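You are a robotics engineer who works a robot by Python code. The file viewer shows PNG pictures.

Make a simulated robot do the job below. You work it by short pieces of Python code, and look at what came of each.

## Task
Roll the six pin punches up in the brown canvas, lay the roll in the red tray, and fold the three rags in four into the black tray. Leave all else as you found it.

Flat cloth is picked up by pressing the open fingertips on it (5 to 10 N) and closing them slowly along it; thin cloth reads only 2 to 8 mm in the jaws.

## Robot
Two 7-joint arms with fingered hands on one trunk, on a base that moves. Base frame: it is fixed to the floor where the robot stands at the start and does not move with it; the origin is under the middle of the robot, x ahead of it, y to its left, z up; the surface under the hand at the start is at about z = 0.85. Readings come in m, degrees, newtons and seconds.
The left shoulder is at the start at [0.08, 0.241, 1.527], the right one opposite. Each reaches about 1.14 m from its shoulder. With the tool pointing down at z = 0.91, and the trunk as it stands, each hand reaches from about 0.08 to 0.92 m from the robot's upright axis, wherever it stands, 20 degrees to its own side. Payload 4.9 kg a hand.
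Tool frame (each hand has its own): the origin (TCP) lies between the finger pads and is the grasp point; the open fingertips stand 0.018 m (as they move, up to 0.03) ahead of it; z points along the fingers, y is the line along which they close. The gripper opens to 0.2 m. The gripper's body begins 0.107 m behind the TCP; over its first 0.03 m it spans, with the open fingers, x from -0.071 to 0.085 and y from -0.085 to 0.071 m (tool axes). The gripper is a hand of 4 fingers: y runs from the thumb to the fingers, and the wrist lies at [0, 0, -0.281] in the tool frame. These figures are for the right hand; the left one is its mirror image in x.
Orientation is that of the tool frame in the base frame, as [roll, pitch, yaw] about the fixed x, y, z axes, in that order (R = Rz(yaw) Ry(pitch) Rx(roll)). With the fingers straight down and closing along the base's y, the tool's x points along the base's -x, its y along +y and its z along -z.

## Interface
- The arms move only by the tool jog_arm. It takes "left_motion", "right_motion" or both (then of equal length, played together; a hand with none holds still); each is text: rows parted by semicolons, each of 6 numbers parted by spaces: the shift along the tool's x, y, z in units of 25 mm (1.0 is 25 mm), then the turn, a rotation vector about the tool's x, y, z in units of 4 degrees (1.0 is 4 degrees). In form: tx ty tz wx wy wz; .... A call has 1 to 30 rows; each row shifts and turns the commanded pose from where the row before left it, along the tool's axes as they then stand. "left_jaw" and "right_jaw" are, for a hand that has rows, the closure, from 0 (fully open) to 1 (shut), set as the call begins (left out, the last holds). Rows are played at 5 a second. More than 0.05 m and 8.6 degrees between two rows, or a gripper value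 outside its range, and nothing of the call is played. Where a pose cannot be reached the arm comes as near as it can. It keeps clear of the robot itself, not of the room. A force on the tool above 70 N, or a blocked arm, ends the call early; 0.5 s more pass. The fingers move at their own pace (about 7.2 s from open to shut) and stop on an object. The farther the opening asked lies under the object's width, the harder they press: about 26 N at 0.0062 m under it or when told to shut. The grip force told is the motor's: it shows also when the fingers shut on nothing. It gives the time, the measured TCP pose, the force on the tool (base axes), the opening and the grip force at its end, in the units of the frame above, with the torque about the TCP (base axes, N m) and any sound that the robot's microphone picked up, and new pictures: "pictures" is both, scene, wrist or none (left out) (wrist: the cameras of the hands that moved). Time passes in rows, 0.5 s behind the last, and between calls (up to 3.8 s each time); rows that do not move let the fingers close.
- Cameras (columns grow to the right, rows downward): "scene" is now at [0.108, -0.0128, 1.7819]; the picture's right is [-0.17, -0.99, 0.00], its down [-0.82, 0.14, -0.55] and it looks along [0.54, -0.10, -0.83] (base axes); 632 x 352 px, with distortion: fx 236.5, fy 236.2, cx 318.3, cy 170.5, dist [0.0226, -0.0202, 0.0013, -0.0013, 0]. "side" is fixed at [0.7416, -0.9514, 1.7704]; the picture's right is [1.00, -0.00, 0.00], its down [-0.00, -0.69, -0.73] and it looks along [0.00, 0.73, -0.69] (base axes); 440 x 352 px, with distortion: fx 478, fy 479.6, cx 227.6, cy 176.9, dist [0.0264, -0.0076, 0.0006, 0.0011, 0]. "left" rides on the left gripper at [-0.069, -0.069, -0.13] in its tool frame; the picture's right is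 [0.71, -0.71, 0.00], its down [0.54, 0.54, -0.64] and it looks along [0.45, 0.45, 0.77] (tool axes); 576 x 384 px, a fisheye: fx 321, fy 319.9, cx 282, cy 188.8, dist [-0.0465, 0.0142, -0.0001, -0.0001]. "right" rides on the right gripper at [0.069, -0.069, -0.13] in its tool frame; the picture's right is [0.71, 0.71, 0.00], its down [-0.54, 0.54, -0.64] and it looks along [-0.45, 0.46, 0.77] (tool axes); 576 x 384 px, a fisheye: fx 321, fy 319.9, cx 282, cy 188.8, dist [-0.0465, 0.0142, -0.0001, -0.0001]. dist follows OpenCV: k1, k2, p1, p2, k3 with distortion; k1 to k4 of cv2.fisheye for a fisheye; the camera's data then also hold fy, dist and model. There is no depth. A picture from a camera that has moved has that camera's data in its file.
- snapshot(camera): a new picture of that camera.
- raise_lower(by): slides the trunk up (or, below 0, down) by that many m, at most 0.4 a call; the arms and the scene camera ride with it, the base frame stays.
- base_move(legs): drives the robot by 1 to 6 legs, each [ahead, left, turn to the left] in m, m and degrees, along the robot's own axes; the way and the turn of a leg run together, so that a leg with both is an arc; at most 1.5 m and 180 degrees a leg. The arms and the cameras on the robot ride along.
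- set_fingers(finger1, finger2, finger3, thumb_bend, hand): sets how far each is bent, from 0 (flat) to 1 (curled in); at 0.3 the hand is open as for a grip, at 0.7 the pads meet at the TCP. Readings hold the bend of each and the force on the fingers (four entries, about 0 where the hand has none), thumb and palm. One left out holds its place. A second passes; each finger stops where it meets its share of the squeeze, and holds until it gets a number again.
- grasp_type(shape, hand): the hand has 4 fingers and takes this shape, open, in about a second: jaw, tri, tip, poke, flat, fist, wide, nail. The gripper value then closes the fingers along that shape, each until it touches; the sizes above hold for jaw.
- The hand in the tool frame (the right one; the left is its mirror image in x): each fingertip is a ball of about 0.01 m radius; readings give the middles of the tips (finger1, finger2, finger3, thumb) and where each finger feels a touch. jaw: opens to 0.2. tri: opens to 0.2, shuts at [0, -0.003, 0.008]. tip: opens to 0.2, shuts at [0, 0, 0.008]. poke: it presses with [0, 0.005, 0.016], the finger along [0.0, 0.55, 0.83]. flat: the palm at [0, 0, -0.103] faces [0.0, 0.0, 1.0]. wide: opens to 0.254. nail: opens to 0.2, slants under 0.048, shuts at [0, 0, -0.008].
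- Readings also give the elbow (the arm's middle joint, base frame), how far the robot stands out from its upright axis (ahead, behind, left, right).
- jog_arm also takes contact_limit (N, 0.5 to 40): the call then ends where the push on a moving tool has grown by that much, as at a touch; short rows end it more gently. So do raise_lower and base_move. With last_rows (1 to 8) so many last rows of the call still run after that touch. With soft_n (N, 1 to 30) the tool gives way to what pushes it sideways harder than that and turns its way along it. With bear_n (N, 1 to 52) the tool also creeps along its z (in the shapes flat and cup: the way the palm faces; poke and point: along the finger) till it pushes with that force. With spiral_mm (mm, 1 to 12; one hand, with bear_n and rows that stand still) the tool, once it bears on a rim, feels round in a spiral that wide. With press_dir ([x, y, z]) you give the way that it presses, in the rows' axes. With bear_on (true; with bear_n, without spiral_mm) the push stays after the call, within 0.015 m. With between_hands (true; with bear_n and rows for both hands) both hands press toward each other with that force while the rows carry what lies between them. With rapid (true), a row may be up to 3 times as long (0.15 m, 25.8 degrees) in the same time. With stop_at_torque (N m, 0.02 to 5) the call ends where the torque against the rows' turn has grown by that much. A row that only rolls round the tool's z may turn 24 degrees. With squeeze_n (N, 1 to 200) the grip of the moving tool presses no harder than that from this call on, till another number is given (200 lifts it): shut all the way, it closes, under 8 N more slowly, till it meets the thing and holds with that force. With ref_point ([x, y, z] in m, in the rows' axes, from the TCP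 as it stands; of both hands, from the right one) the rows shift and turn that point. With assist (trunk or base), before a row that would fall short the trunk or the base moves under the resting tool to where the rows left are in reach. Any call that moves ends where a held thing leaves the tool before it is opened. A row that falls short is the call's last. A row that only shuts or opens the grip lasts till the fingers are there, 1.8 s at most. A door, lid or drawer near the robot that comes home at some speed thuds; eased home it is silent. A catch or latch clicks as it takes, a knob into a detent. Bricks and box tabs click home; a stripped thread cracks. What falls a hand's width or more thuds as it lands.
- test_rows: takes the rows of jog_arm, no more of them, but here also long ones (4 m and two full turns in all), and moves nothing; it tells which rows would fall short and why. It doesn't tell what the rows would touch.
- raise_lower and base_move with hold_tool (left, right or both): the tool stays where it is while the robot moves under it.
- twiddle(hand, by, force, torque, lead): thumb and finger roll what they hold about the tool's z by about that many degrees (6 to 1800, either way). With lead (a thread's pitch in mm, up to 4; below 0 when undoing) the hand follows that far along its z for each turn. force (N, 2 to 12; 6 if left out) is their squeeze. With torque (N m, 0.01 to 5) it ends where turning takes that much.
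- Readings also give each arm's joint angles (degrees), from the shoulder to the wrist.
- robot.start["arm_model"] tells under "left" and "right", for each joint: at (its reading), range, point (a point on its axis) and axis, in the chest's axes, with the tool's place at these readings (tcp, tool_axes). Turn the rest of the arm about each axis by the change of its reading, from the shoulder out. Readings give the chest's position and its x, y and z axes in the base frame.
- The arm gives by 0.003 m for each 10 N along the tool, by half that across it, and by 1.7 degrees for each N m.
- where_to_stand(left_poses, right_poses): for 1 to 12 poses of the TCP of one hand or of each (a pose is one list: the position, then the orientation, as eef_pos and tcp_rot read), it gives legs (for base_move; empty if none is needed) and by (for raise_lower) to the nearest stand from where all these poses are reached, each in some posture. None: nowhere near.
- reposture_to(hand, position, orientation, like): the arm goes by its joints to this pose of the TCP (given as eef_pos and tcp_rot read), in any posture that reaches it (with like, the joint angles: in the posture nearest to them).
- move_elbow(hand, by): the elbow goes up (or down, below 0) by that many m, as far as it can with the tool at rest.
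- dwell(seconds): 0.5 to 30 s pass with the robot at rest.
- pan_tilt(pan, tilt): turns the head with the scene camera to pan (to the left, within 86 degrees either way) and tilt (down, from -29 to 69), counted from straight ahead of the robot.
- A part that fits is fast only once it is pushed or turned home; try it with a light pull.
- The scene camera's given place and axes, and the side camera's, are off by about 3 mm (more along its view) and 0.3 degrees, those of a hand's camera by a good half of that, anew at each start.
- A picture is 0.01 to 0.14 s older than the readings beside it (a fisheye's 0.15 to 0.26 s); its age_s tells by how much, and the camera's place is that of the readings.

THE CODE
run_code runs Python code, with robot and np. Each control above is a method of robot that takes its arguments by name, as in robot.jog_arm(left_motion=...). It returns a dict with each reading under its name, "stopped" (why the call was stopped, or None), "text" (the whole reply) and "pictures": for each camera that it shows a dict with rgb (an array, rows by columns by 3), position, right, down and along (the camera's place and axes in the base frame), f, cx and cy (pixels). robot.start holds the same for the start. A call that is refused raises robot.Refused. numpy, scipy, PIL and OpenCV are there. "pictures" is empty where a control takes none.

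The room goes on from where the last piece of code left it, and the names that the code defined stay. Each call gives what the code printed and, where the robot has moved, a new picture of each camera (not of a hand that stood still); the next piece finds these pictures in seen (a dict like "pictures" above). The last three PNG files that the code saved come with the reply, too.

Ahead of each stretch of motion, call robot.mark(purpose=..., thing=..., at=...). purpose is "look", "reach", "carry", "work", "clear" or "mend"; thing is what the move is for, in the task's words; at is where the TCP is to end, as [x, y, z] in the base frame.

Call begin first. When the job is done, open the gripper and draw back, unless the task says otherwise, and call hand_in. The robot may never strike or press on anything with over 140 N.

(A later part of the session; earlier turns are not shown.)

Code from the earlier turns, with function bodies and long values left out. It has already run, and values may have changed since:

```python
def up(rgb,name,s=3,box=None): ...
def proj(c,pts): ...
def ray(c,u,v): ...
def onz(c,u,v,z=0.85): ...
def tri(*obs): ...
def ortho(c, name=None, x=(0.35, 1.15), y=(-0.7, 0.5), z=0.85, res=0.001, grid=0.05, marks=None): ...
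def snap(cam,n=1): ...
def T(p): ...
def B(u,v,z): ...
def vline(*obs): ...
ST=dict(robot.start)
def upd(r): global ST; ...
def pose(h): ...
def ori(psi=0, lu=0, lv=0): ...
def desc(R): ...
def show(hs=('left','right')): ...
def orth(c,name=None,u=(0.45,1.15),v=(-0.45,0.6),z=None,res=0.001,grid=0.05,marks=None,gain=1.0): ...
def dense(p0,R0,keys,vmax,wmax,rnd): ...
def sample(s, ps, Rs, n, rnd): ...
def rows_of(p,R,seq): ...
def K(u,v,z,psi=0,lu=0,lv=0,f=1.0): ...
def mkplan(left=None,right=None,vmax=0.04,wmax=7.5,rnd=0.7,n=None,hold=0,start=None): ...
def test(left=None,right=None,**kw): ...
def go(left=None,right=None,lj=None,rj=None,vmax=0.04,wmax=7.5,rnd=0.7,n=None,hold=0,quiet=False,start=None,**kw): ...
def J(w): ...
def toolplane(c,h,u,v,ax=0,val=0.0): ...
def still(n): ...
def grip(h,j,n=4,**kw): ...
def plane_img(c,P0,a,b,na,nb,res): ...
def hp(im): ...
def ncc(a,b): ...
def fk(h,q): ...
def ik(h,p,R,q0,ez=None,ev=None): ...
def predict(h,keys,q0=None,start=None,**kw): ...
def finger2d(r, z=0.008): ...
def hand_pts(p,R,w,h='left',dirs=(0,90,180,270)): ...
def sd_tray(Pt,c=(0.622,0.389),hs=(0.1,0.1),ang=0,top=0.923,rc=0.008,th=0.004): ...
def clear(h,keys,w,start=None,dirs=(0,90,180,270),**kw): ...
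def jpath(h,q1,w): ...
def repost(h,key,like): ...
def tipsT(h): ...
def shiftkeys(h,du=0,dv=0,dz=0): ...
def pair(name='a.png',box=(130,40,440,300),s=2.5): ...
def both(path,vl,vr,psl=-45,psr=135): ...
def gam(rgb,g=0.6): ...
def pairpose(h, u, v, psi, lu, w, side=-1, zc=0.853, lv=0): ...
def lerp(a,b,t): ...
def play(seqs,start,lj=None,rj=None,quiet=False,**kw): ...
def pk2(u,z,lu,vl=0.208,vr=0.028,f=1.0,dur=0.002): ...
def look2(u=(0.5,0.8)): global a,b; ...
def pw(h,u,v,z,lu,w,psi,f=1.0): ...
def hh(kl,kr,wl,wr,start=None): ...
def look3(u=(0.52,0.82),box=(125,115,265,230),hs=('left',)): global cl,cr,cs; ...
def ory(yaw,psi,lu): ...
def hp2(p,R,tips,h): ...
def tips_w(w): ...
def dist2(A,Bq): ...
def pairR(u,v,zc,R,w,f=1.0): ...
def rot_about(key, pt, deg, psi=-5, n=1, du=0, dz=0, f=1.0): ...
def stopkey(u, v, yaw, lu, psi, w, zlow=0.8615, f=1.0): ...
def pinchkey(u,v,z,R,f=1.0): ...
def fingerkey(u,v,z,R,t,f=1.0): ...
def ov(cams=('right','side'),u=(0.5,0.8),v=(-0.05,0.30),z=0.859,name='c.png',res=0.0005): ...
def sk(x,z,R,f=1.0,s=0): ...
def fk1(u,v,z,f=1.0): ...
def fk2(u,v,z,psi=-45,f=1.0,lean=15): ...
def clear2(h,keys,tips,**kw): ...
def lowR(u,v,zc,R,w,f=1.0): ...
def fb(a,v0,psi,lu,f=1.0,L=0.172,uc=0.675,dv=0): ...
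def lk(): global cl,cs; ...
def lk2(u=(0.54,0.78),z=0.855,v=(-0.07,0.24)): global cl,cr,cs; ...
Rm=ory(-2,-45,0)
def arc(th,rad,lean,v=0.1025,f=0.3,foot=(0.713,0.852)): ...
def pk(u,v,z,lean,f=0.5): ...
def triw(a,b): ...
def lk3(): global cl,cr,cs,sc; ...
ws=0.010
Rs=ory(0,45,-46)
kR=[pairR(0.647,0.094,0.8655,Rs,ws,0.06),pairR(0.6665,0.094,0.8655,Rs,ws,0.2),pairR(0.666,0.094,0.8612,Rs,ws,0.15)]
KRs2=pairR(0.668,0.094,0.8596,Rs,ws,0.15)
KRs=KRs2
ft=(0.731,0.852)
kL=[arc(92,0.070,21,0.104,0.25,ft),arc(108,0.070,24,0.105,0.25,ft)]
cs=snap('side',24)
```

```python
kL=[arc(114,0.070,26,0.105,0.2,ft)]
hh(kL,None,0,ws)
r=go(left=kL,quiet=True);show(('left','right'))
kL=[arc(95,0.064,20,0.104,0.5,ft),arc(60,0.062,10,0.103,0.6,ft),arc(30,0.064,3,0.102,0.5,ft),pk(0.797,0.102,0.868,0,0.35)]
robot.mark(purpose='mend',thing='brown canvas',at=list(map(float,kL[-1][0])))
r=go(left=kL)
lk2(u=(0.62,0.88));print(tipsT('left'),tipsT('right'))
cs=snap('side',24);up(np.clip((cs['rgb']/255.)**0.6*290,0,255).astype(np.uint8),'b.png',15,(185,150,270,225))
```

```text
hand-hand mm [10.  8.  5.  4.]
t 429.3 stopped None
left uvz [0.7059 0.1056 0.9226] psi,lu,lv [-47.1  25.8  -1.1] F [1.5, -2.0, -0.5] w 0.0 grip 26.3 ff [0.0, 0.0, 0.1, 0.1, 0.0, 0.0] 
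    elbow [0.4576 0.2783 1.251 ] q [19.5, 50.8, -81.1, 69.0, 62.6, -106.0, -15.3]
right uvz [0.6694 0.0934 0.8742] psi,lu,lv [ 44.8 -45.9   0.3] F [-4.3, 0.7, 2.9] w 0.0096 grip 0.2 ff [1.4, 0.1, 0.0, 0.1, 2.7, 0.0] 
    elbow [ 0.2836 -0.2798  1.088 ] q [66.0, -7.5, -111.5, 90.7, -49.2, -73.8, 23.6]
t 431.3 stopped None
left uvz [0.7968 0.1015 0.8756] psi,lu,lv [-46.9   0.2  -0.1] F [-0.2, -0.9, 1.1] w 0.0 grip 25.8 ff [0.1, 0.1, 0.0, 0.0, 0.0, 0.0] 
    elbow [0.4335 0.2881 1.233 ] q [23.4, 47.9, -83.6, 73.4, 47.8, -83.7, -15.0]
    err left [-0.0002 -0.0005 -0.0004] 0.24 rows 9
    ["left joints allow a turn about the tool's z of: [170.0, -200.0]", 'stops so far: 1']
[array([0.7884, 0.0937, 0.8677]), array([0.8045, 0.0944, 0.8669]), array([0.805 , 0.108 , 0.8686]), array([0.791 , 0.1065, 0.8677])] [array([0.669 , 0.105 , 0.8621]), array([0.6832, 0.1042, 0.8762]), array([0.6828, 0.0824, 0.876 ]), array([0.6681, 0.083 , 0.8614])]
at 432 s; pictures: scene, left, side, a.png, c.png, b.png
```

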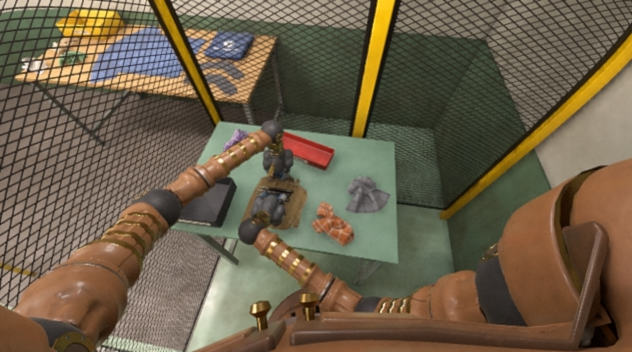

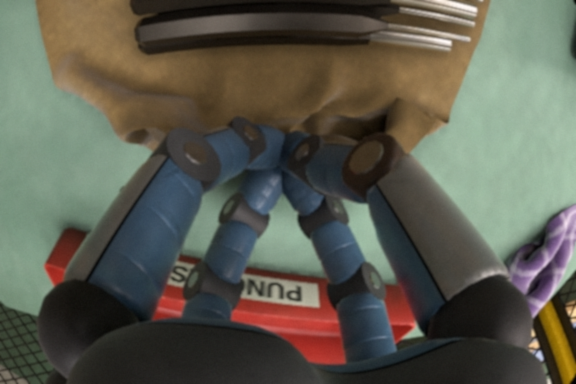

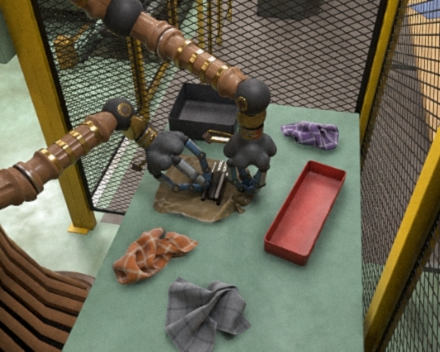

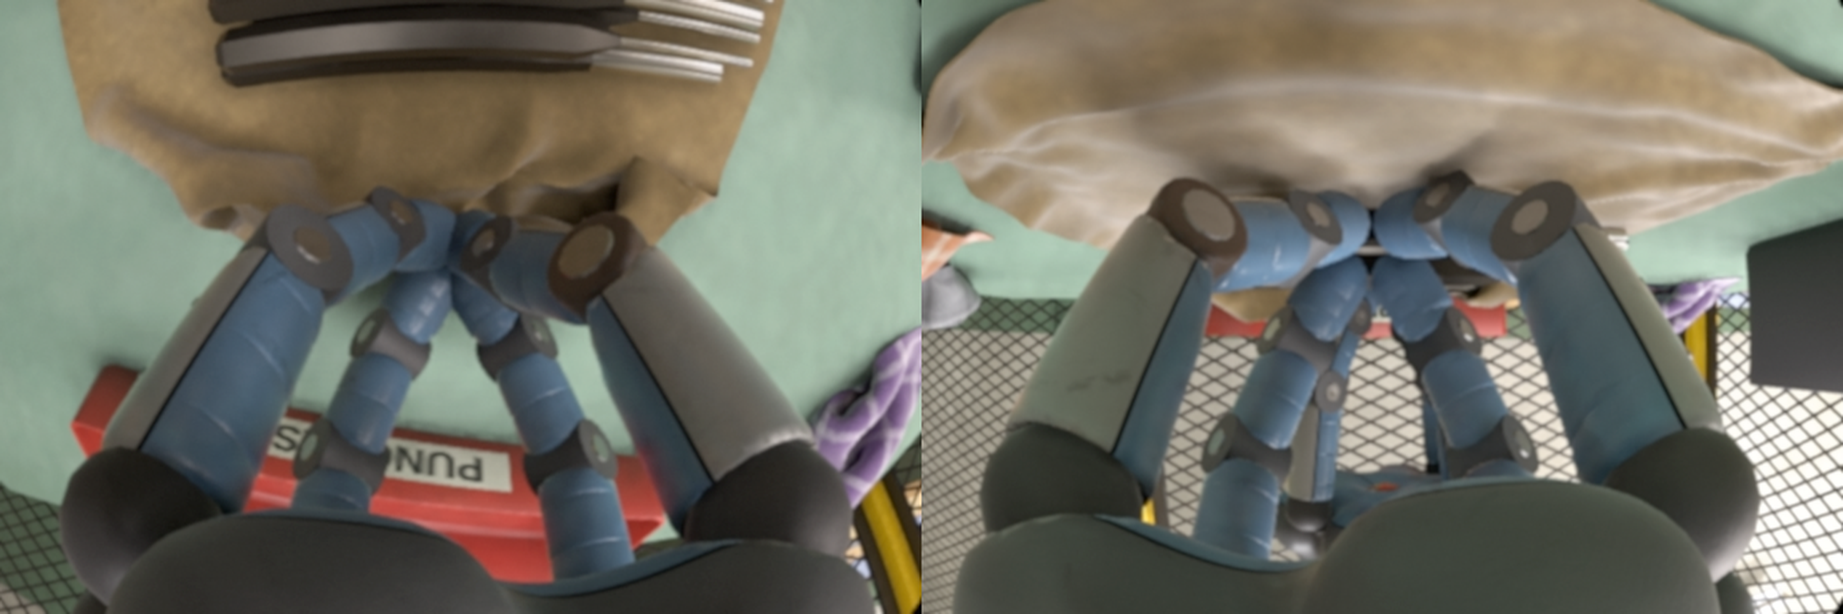

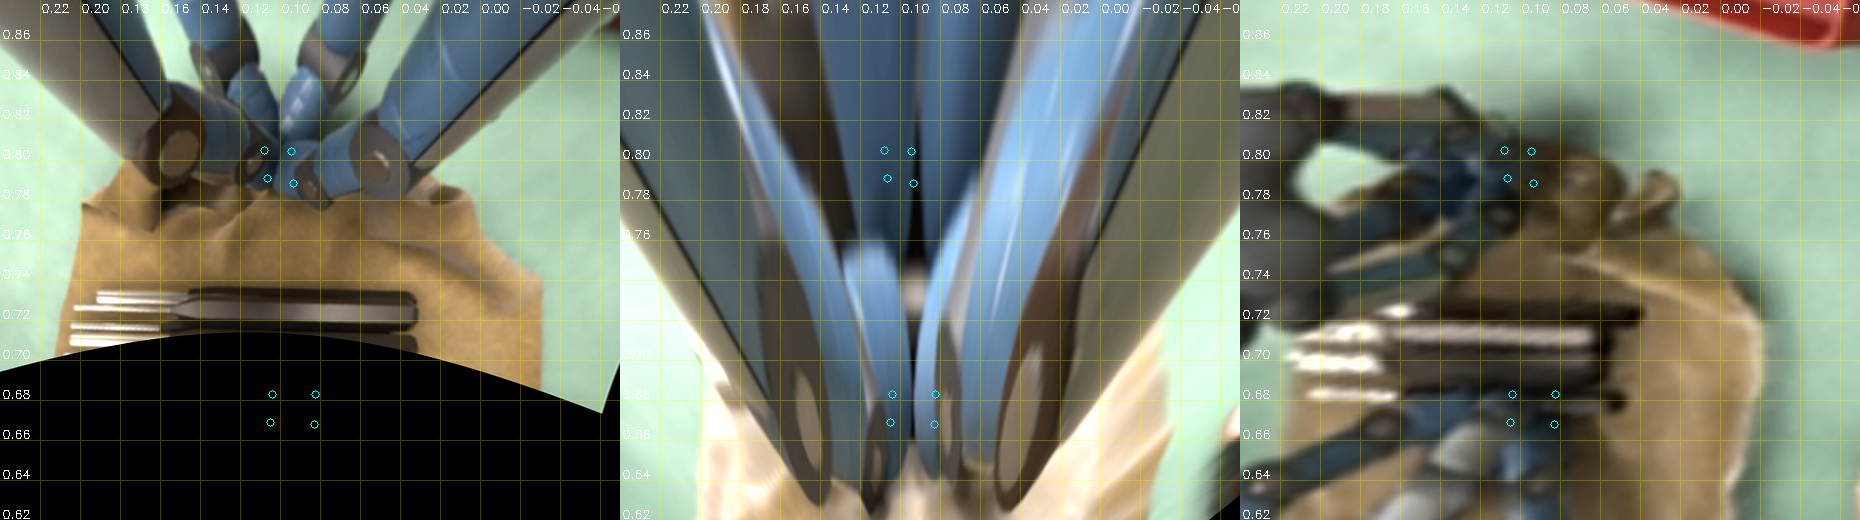

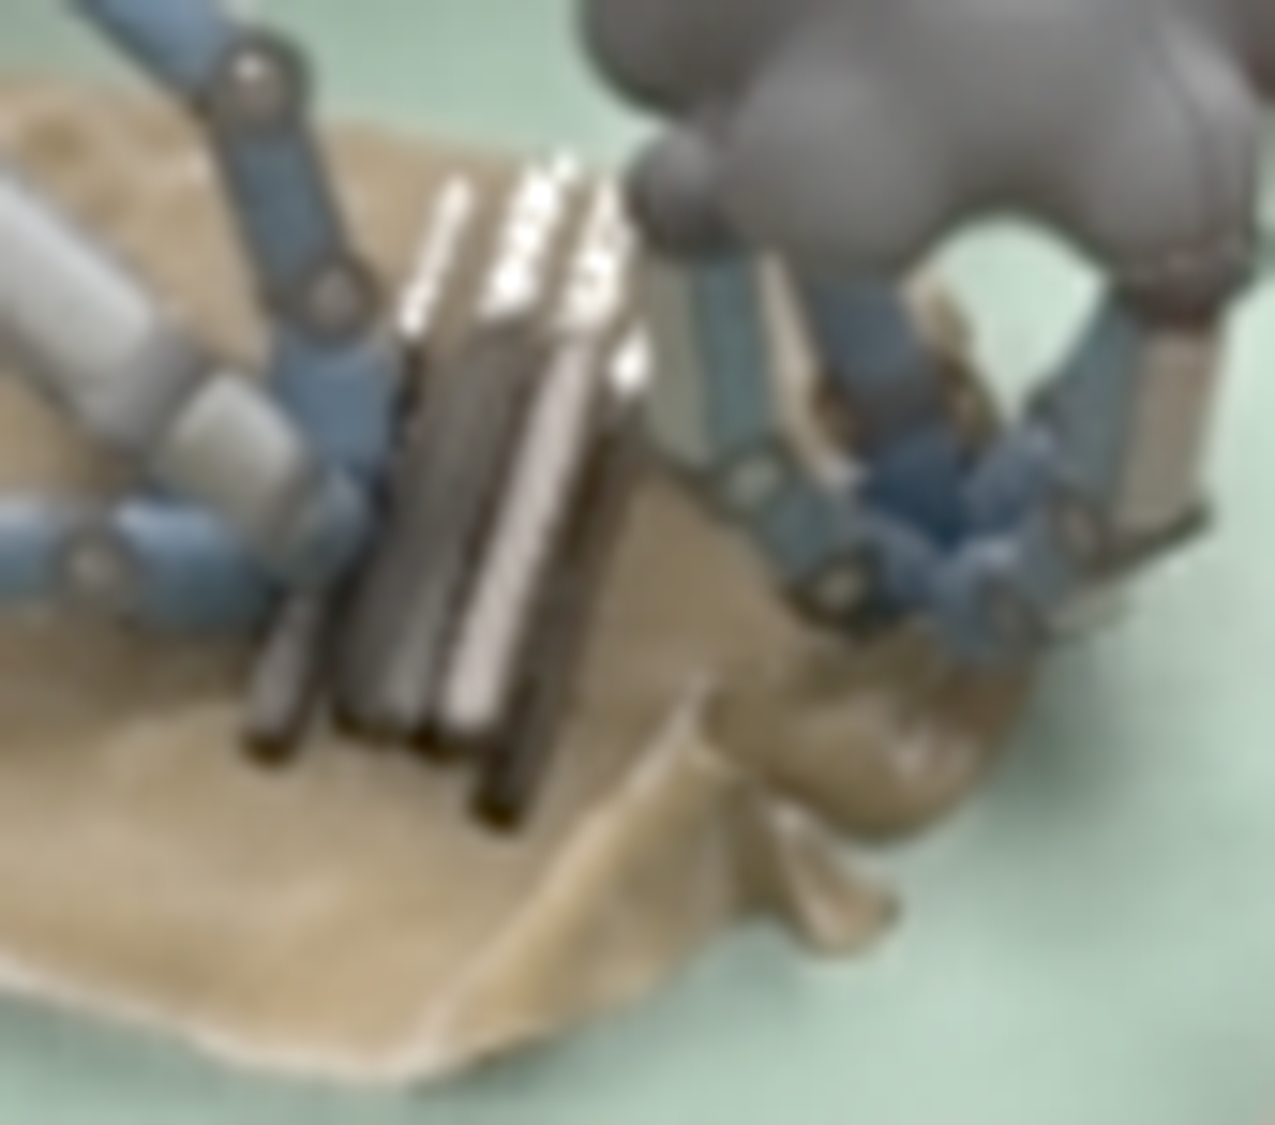

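```python
Rc0=ory(0,-45,0)
robot.mark(purpose='clear',thing='brown canvas',at=list(map(float,B(0.797,0.102,0.90))))
kL=[(B(0.798,0.102,0.8725),Rm,0.03),(B(0.798,0.102,0.876),Rm,0.05),(B(0.795,0.102,0.905),Rm,0.8)]
kR=[pairR(0.666,0.094,0.868,Rs,ws,0.25),pairR(0.640,0.085,0.89,Rs,ws,0.8),K(0.615,0.01,0.93,60,-32,-14)]
hh(kL,kR,0.04,ws,{'right':KRs[:2]})
r=go(left=kL,right=kR,lj=J(0.04),start={'right':KRs[:2]},quiet=True)
kL=[(B(0.76,0.098,0.925),Rc0,0.5),(B(0.708,0.093,0.915),Rc0,0.5)]
kR=[K(0.66,-0.07,0.95,90,-12,-18),K(0.72,-0.085,0.945,110,0,-18)]
hh(kL,kR,0.106,ws);predict('right',kR)
robot.mark(purpose='reach',thing='pin punches',at=list(map(float,B(0.706,0.092,0.873))))
r=go(left=kL,right=kR,lj=J(0.106),n=10)
lk2(u=(0.62,0.88));print(tipsT('left'))
```

```text
hand-hand mm [48. 45. 42. 41. 45. 55. 68. 76.]
hand-hand mm [74. 72. 62. 55. 51. 51. 51. 57. 66. 72.]
right pred elbow v range -0.5699 -0.4742 end [ 0.5987 -0.5655  1.2607] q [  59.   55. -110.  111.   55.  -69.  -34.] maxerr 0.0
t 436.9 stopped None
left uvz [0.7086 0.0929 0.914 ] psi,lu,lv [-45.2  -0.4   0.1] F [0.9, -0.7, 2.2] w 0.1056 grip 0.1 ff [0.0, 0.0, 0.1, 0.0, 0.1, 0.0] 
    elbow [0.3602 0.3277 1.203 ] q [37.9, 43.2, -90.9, 95.5, 43.0, -92.9, -6.8]
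right uvz [ 0.7199 -0.0841  0.9451] psi,lu,lv [110.2   0.4 -18.3] F [-0.9, 0.1, -0.8] w 0.0096 grip 0.0 ff [0.0, 0.0, 0.1, 0.1, 0.0, 0.1] 
    elbow [ 0.6023 -0.5685  1.265 ] q [59.1, 55.7, -110.5, 111.7, 54.9, -68.6, -32.8]
    err left [ 0.0006 -0.0001 -0.001 ] 0.41 rows 10
    err right [-0.0001  0.0009  0.0001] 0.52 rows 10
    ["left joints allow a turn about the tool's z of: [190.0, -210.0]", "right joints allow a turn about the tool's z of: [240.0, -190.0]", 'stops so far: 1']
[array([0.6636, 0.0484, 0.9055]), array([0.7534, 0.0478, 0.9063]), array([0.7539, 0.1376, 0.9063]), array([0.6641, 0.1372, 0.9061])]
at 437 s; pictures: scene, right, left, side, a.png, c.png
```

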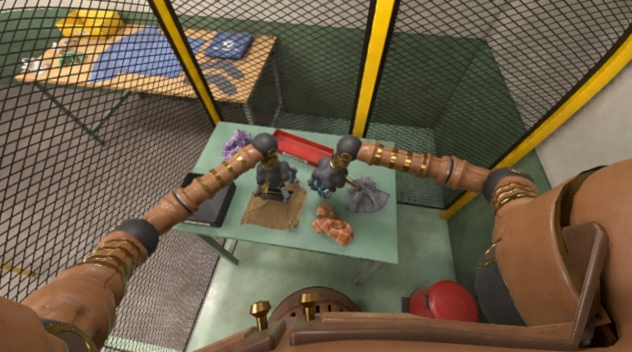

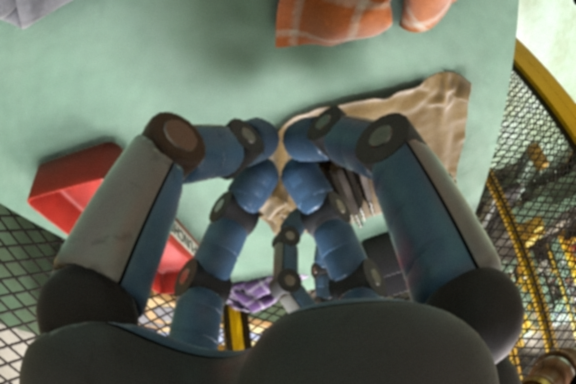

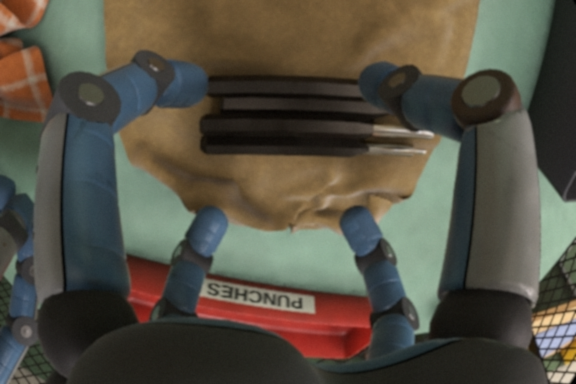

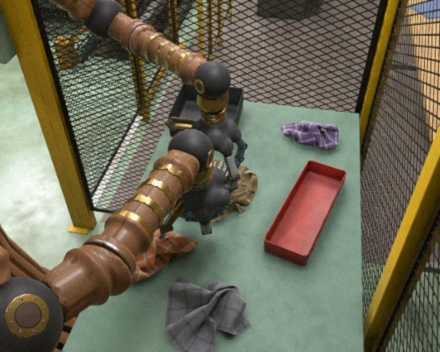

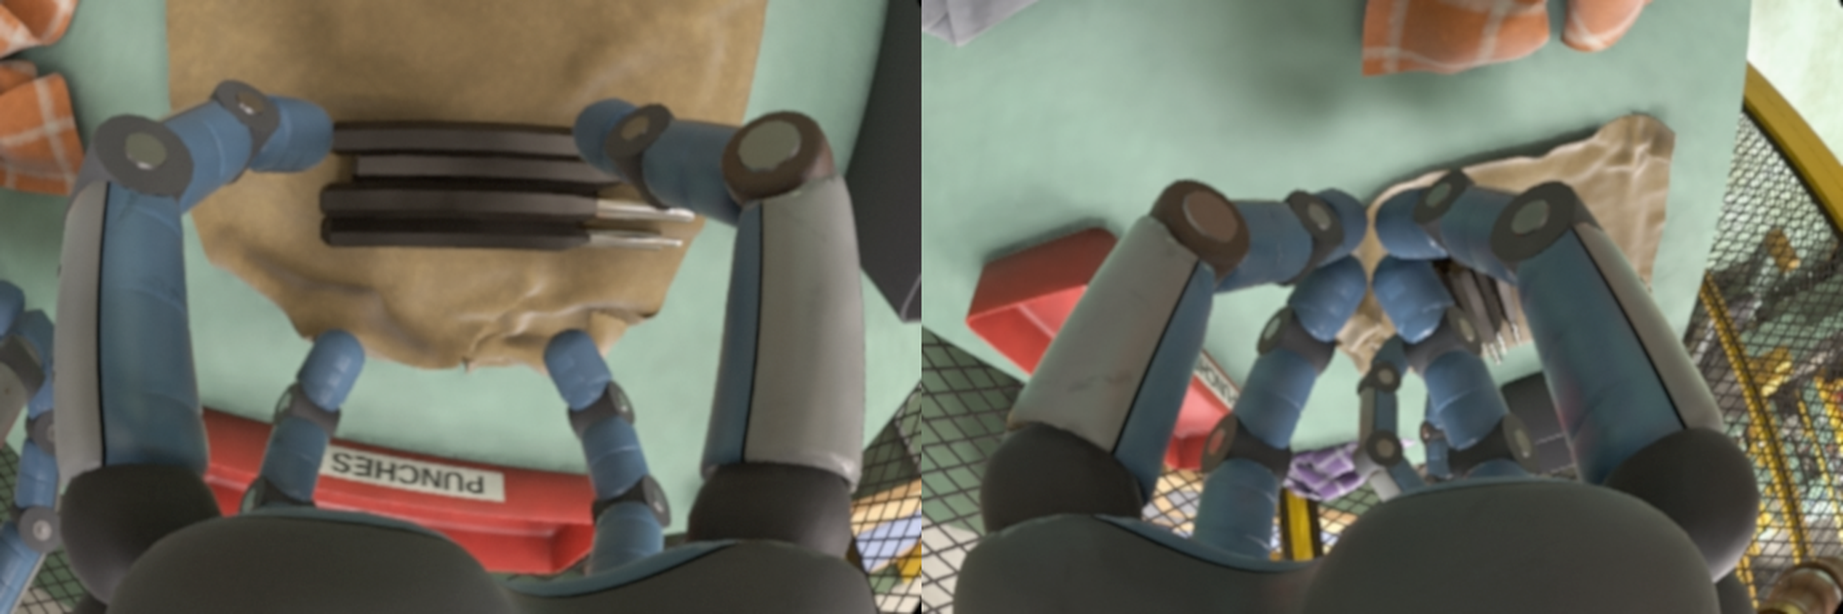

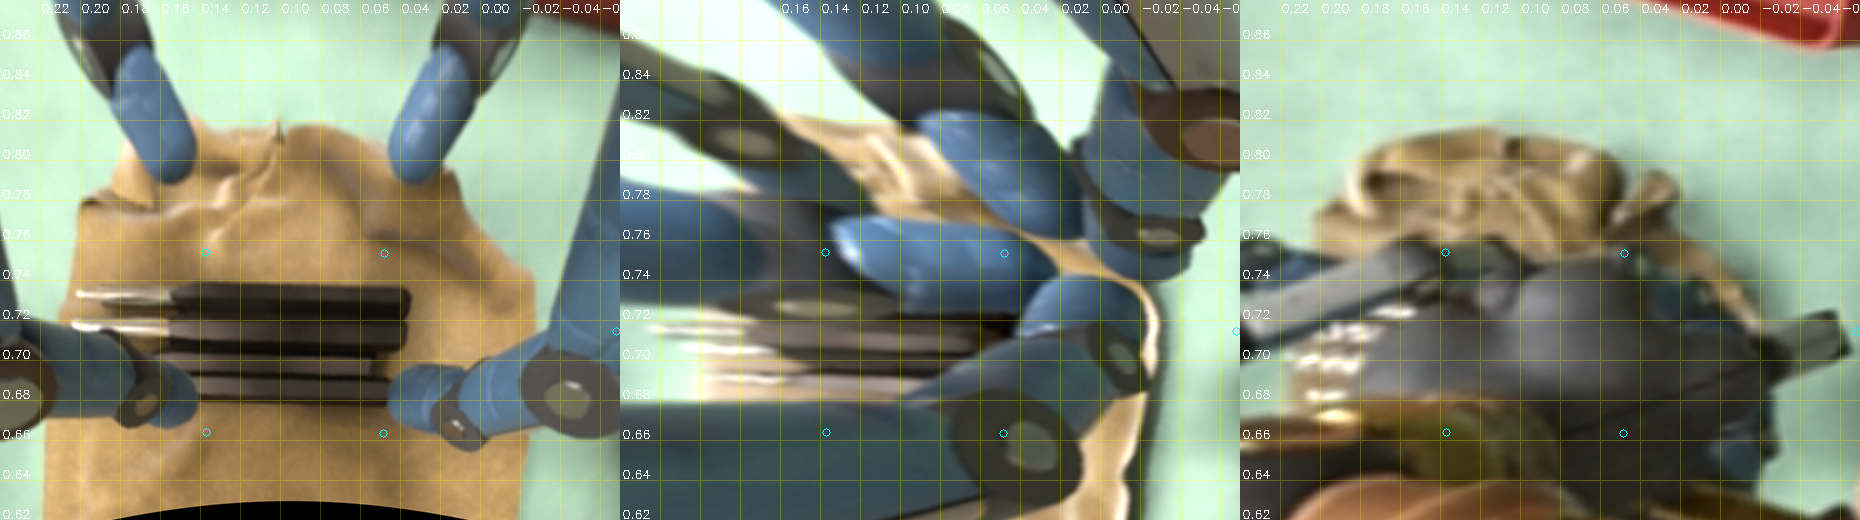

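```python
kc=[(B(0.707,0.092,0.885),Rc0,0.6),(B(0.707,0.092,0.8731),Rc0,0.3)]
robot.mark(purpose='work',thing='pin punches',at=list(map(float,B(0.707,0.072,0.873))))
r=go(left=kc,quiet=True)
r=grip('left',J(0.078),5)
print(tipsT('left'),ST['left_touch'])
r=go(left=[(B(0.707,0.071,0.8731),Rc0,0.2)],start={'left':kc[-1][:2]})
lk2(u=(0.62,0.88));print(tipsT('left'),ST['left_touch'])
```

```text
t 440.2 stopped None
left uvz [0.7062 0.092  0.8744] psi,lu,lv [-44.7   0.2   0.1] F [-1.0, -1.5, 2.4] w 0.0779 grip 2.0 ff [0.7, 0.8, 0.8, 0.0, 1.1, 0.0] 
    elbow [0.3553 0.3156 1.192 ] q [37.5, 41.2, -91.9, 91.1, 41.3, -89.5, -8.1]
   tips [[-0.0455, -0.0013, 0.0067], [0.0003, 0.0465, 0.0074], [0.0467, 0.0009, 0.0065], [-0.0001, -0.0472, 0.0066]]
[array([0.6733, 0.0605, 0.8679]), array([0.7395, 0.0595, 0.8669]), array([0.7397, 0.1245, 0.8677]), array([0.6726, 0.1251, 0.8679])] [[-0.0436, 0.005, 0.0158], [-0.0047, 0.0421, 0.0153], [0.0425, -0.0043, 0.0127], [0.0058, -0.0411, 0.0127]]
t 441.7 stopped None
left uvz [0.7064 0.0709 0.8739] psi,lu,lv [-44.7   0.2   0.1] F [0.2, 0.1, 1.3] w 0.0762 grip 0.8 ff [0.1, 0.4, 0.9, 0.1, 0.9, 0.0] 
    elbow [0.3638 0.308  1.192 ] q [35.1, 41.2, -91.8, 90.9, 41.2, -89.5, -5.9]
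    err left [-0.0006 -0.0001  0.0008] 0.37 rows 5
    ["left joints allow a turn about the tool's z of: [190.0, -200.0]", 'stops so far: 1']
[array([0.6727, 0.0377, 0.8664]), array([0.7413, 0.0383, 0.8654]), array([0.7396, 0.1063, 0.8656]), array([0.6726, 0.1046, 0.8661])] [None, [-0.0046, 0.042, 0.0127], [0.042, -0.0054, 0.0116], [0.005, -0.0434, 0.0129]]
at 442 s; pictures: scene, left, side, a.png, c.png
```

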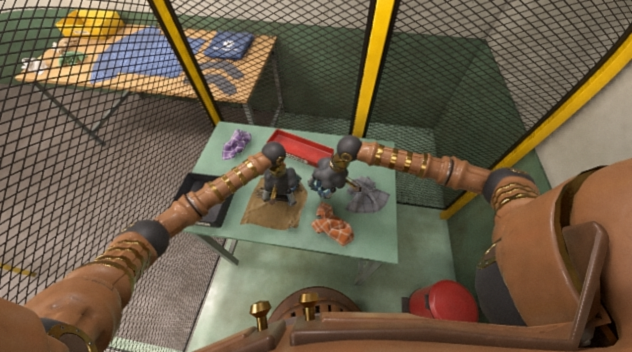

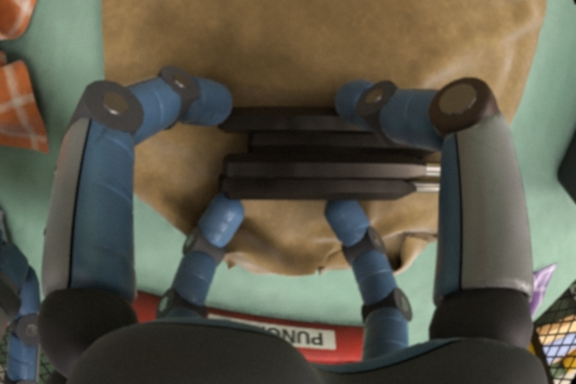

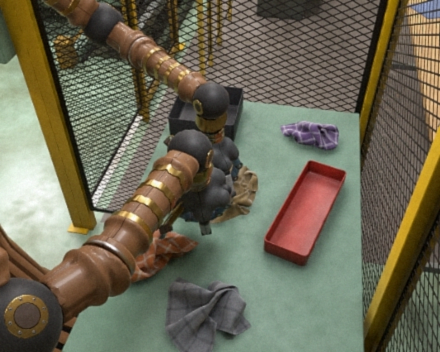

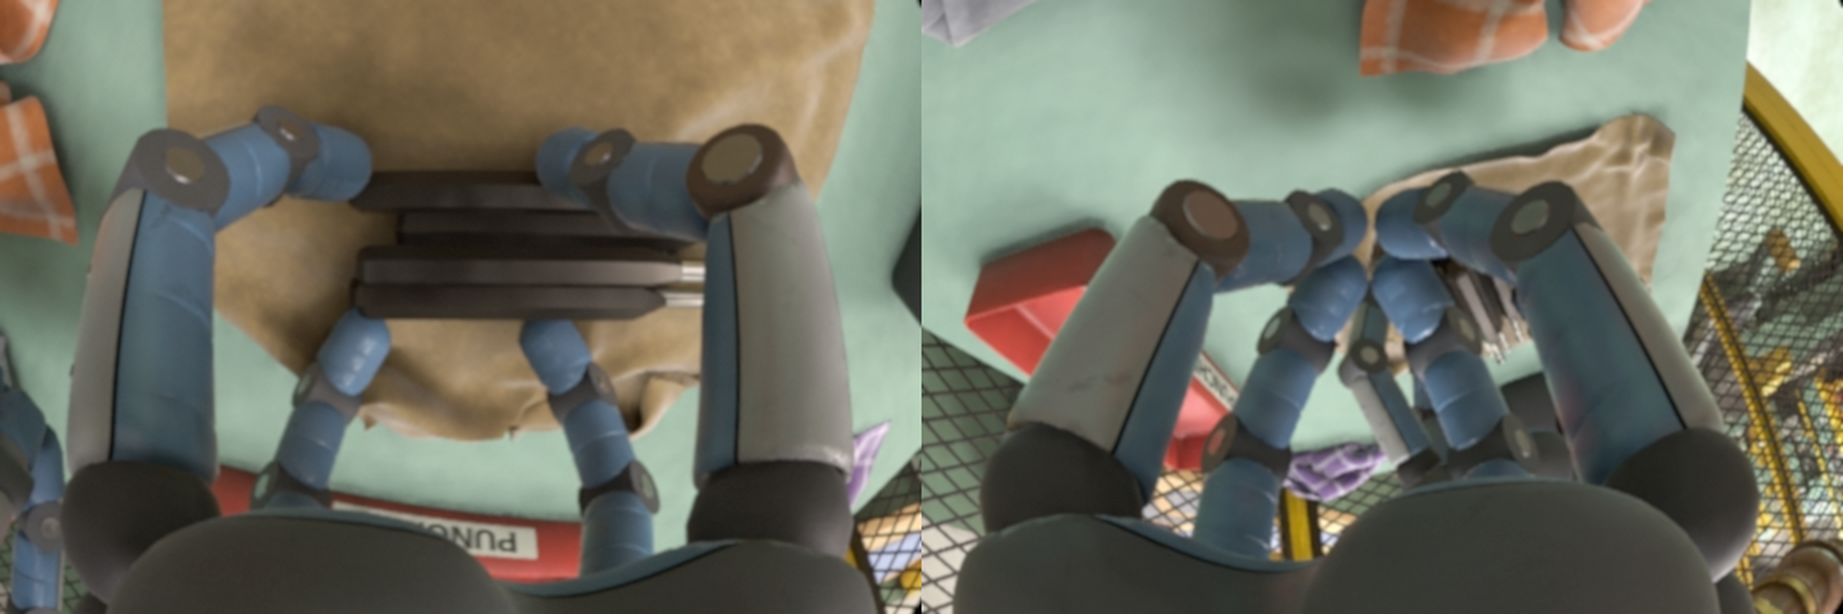

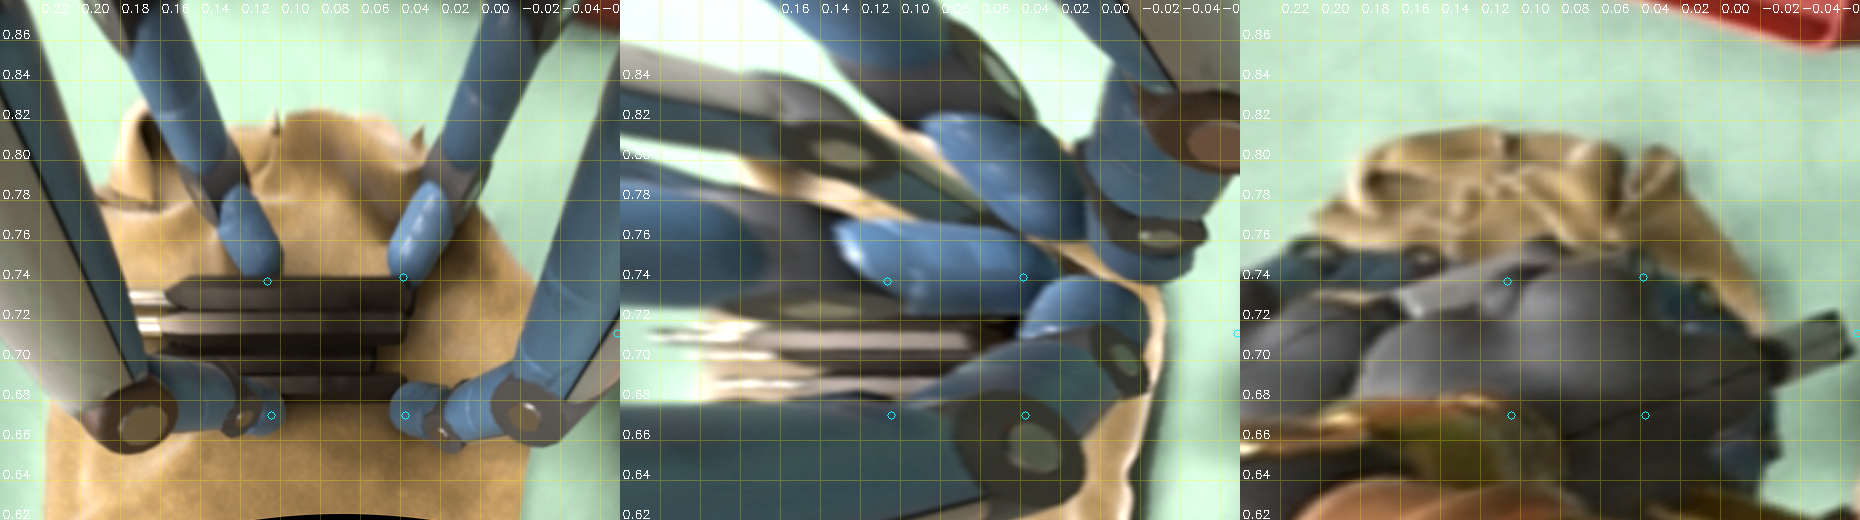

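```python
k1=(B(0.707,0.094,0.8731),Rc0,0.5);k2=(B(0.707,0.094,0.8718),Rc0,0.1)
robot.mark(purpose='mend',thing='pin punches',at=list(map(float,B(0.707,0.073,0.872))))
r=go(left=[k1,k2],lj=J(0.084),start={'left':(B(0.707,0.071,0.8731),Rc0)},quiet=True)
r=grip('left',J(0.069),3)
print(tipsT('left'),ST['left_touch'])
cl=snap('left',4);up(gam(cl['rgb'],0.7),'a.png',2.4)
```

```text
t 444.1 stopped None
left uvz [0.7067 0.0939 0.8736] psi,lu,lv [-44.7   0.1   0.1] F [-2.0, -0.8, 4.5] w 0.0729 grip 5.2 ff [3.1, 3.0, 3.4, 0.1, 4.1, 0.0] 
    elbow [0.3559 0.3178 1.193 ] q [37.6, 41.5, -92.1, 90.9, 41.6, -89.2, -8.1]
   tips [[-0.0451, -0.0021, 0.0067], [0.0006, 0.0449, 0.0067], [0.0452, 0.0018, 0.0069], [0.0002, -0.0466, 0.0077]]
[array([0.6735, 0.0633, 0.8671]), array([0.739 , 0.0627, 0.8669]), array([0.7398, 0.1247, 0.8665]), array([0.6737, 0.1268, 0.8659])] [[-0.0409, 0.0026, 0.0132], [-0.0032, 0.0398, 0.012], [0.0411, -0.0029, 0.0117], [0.0031, -0.0407, 0.0135]]
at 444 s; pictures: scene, left, side, a.png
```

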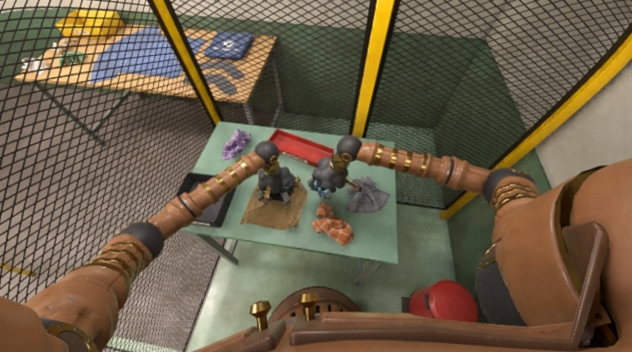

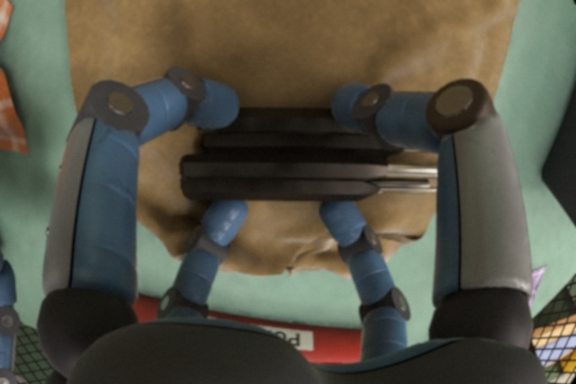

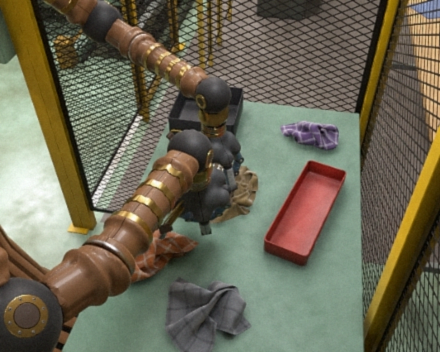

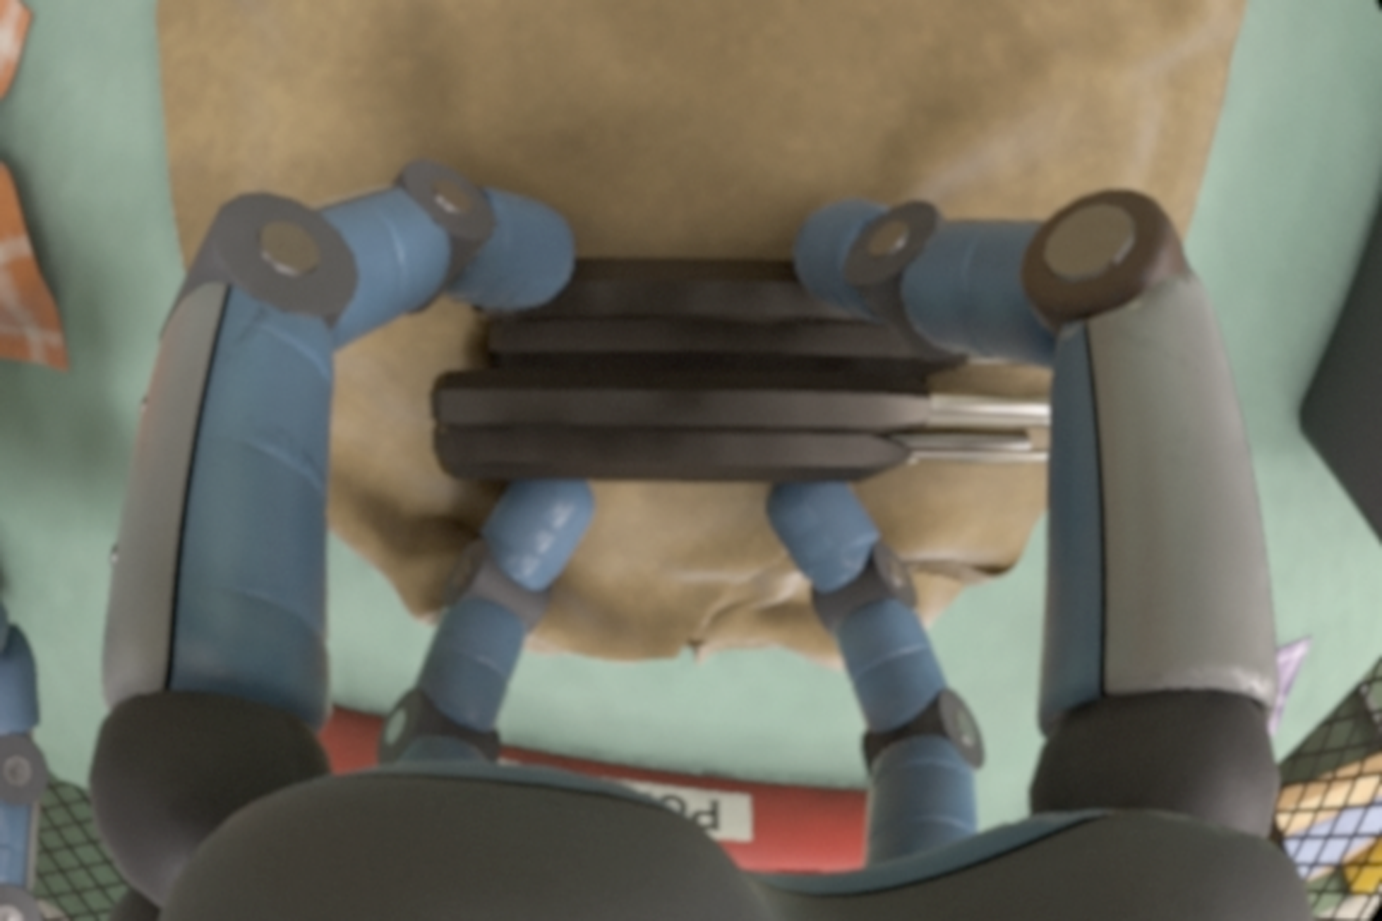

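```python
k3=(B(0.707,0.073,0.8722),Rc0,0.2)
r=go(left=[k3],start={'left':k2[:2]})
lk2(u=(0.62,0.88));print(tipsT('left'),ST['left_touch'])
```

```text
t 445.5 stopped None
left uvz [0.7062 0.0741 0.8738] psi,lu,lv [-44.7   0.3   0. ] F [1.2, 1.4, 1.8] w 0.0726 grip 4.9 ff [3.1, 3.1, 4.1, 0.0, 3.8, 0.0] 
    elbow [0.3618 0.3077 1.191 ] q [35.4, 41.0, -91.6, 90.9, 41.0, -89.7, -6.4]
    err left [-0.0008  0.0011  0.0016] 0.41 rows 5
    ["left joints allow a turn about the tool's z of: [190.0, -200.0]", 'stops so far: 1']
[array([0.6738, 0.0444, 0.8671]), array([0.7392, 0.0443, 0.8671]), array([0.7393, 0.1049, 0.8667]), array([0.6743, 0.1047, 0.8667])] [[-0.0417, 0.0032, 0.0153], [-0.003, 0.04, 0.0136], [0.0406, -0.0026, 0.0137], [0.0041, -0.0409, 0.013]]
at 446 s; pictures: scene, left, side, a.png, c.png
```

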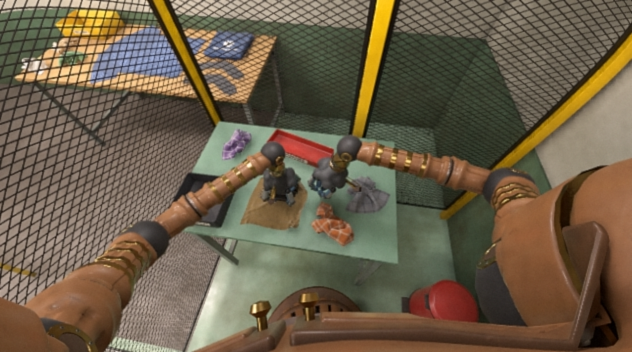

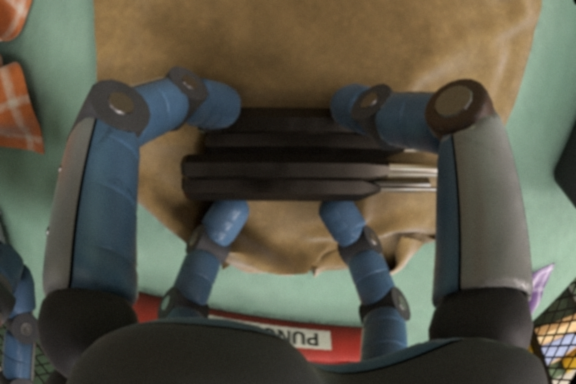

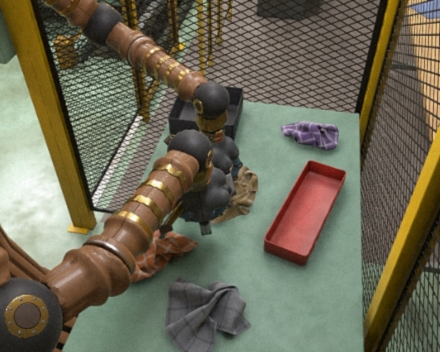

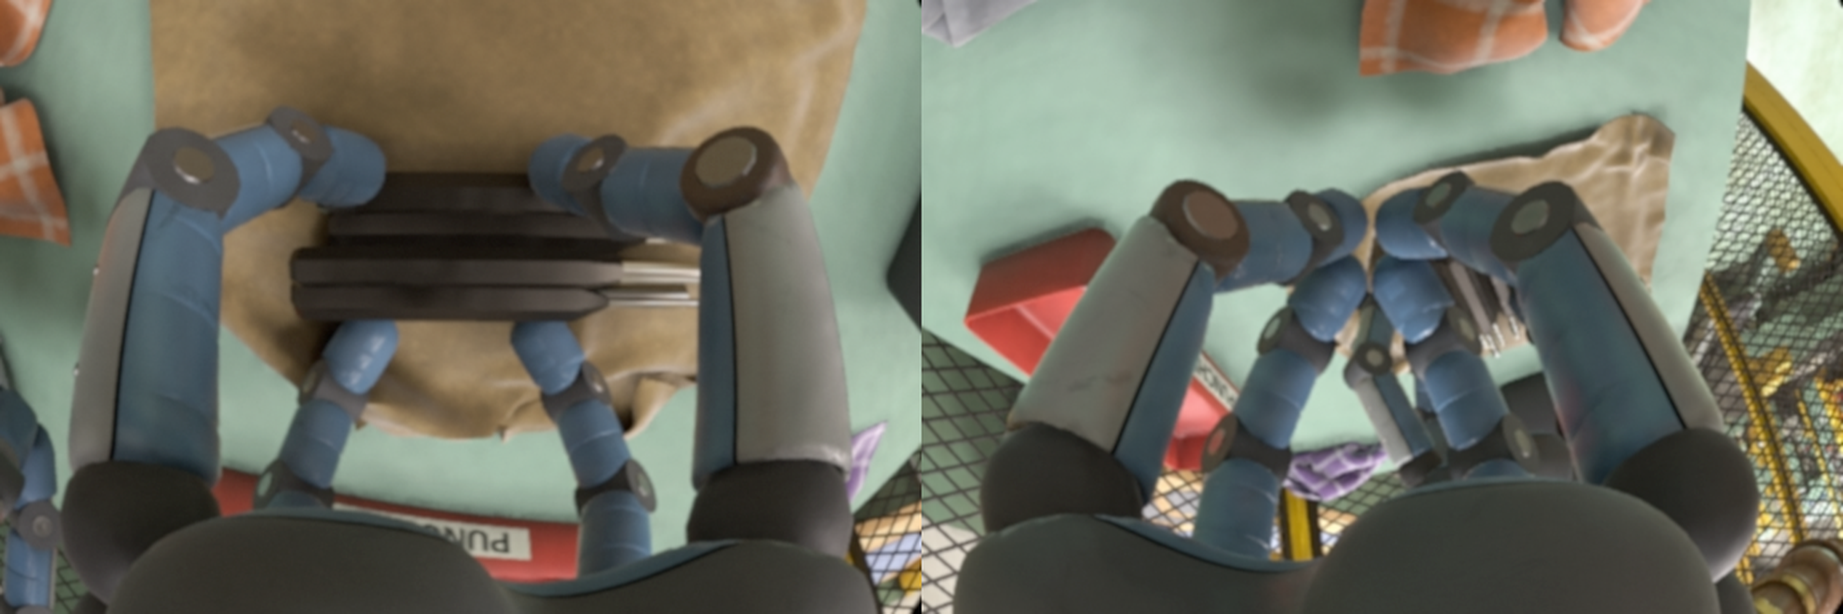

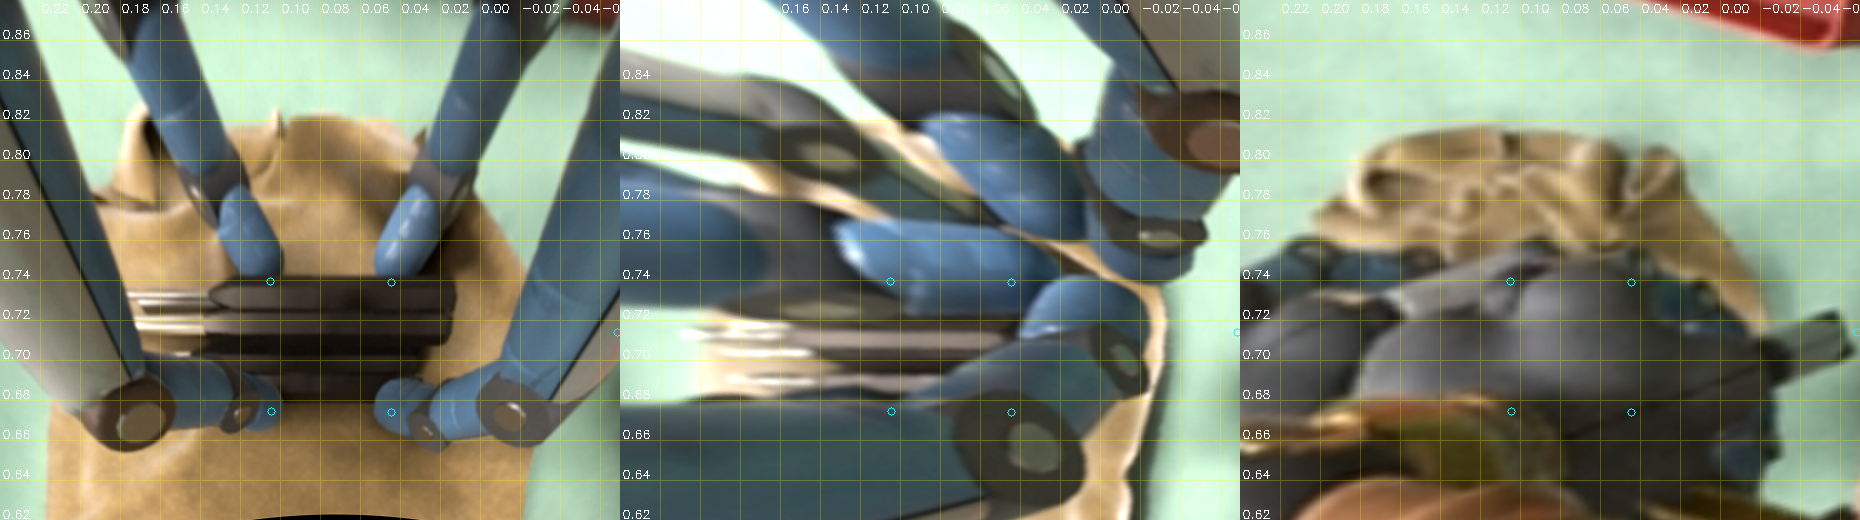

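```python
wq=0.040
RLq=ori(-45,20,6);RRq=ori(135,22,-8)
kL0=[(B(0.707,0.073,0.8735),Rc0,0.012),(B(0.707,0.074,0.905),Rc0,0.5)]
kL=[(B(0.745,0.12,0.93),ori(-45,8,3),0.5),pairR(0.812,0.172,0.90,RLq,wq,0.5)]
kR=[K(0.76,-0.05,0.94,122,10,-14,0.3),pairR(0.805,0.012,0.90,RRq,wq,0.4)]
st={'left':kL0[-1][:2]}
hh(kL,kR,0.07,wq,st);predict('left',kL,start=st);predict('right',kR);clear('left',kL,wq,start=st);clear('right',kR,wq)
a=pairR(0.808,0.165,0.860,RLq,wq);b=pairR(0.798,0.025,0.860,RRq,wq)
hh([a],[b],wq,wq,{'left':kL[-1][:2],'right':kR[-1][:2]});clear('right',[b],wq,start={'right':kR[-1][:2]});predict('left',kL+[a],start=st)
```

```text
hand-hand mm [48. 52. 54. 56. 57. 59. 60. 59. 57. 54. 52. 50. 47. 45.]
left pred elbow v range 0.2632 0.3175 end [0.4963 0.2632 1.2905] q [ 14.  56. -74.  46.  66. -95. -32.] maxerr 0.0
right pred elbow v range -0.5638 -0.3663 end [ 0.6893 -0.3663  1.2993] q [ 25.  59. -94.  66.  87. -78. -76.] maxerr 0.0
left clearance mm black,red,table,lfence,bfence [ 76.1  69.1  36.3 318.1 232.3] at rows [8 8 8 8 8]
right clearance mm black,red,table,lfence,bfence [236.1  32.6  35.6 498.4 234.8] at rows [13 13 13 13 13]
hand-hand mm [44. 35. 30.]
right clearance mm black,red,table,lfence,bfence [216.3  19.6  -4.4 485.4 236.6] at rows [2 1 2 2 0]
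left pred elbow v range 0.2403 0.3175 end [0.5005 0.2403 1.2819] q [ 11.  55. -74.  40.  66. -91. -35.] maxerr 0.0
at 446 s; pictures: none, as the robot has not moved
```

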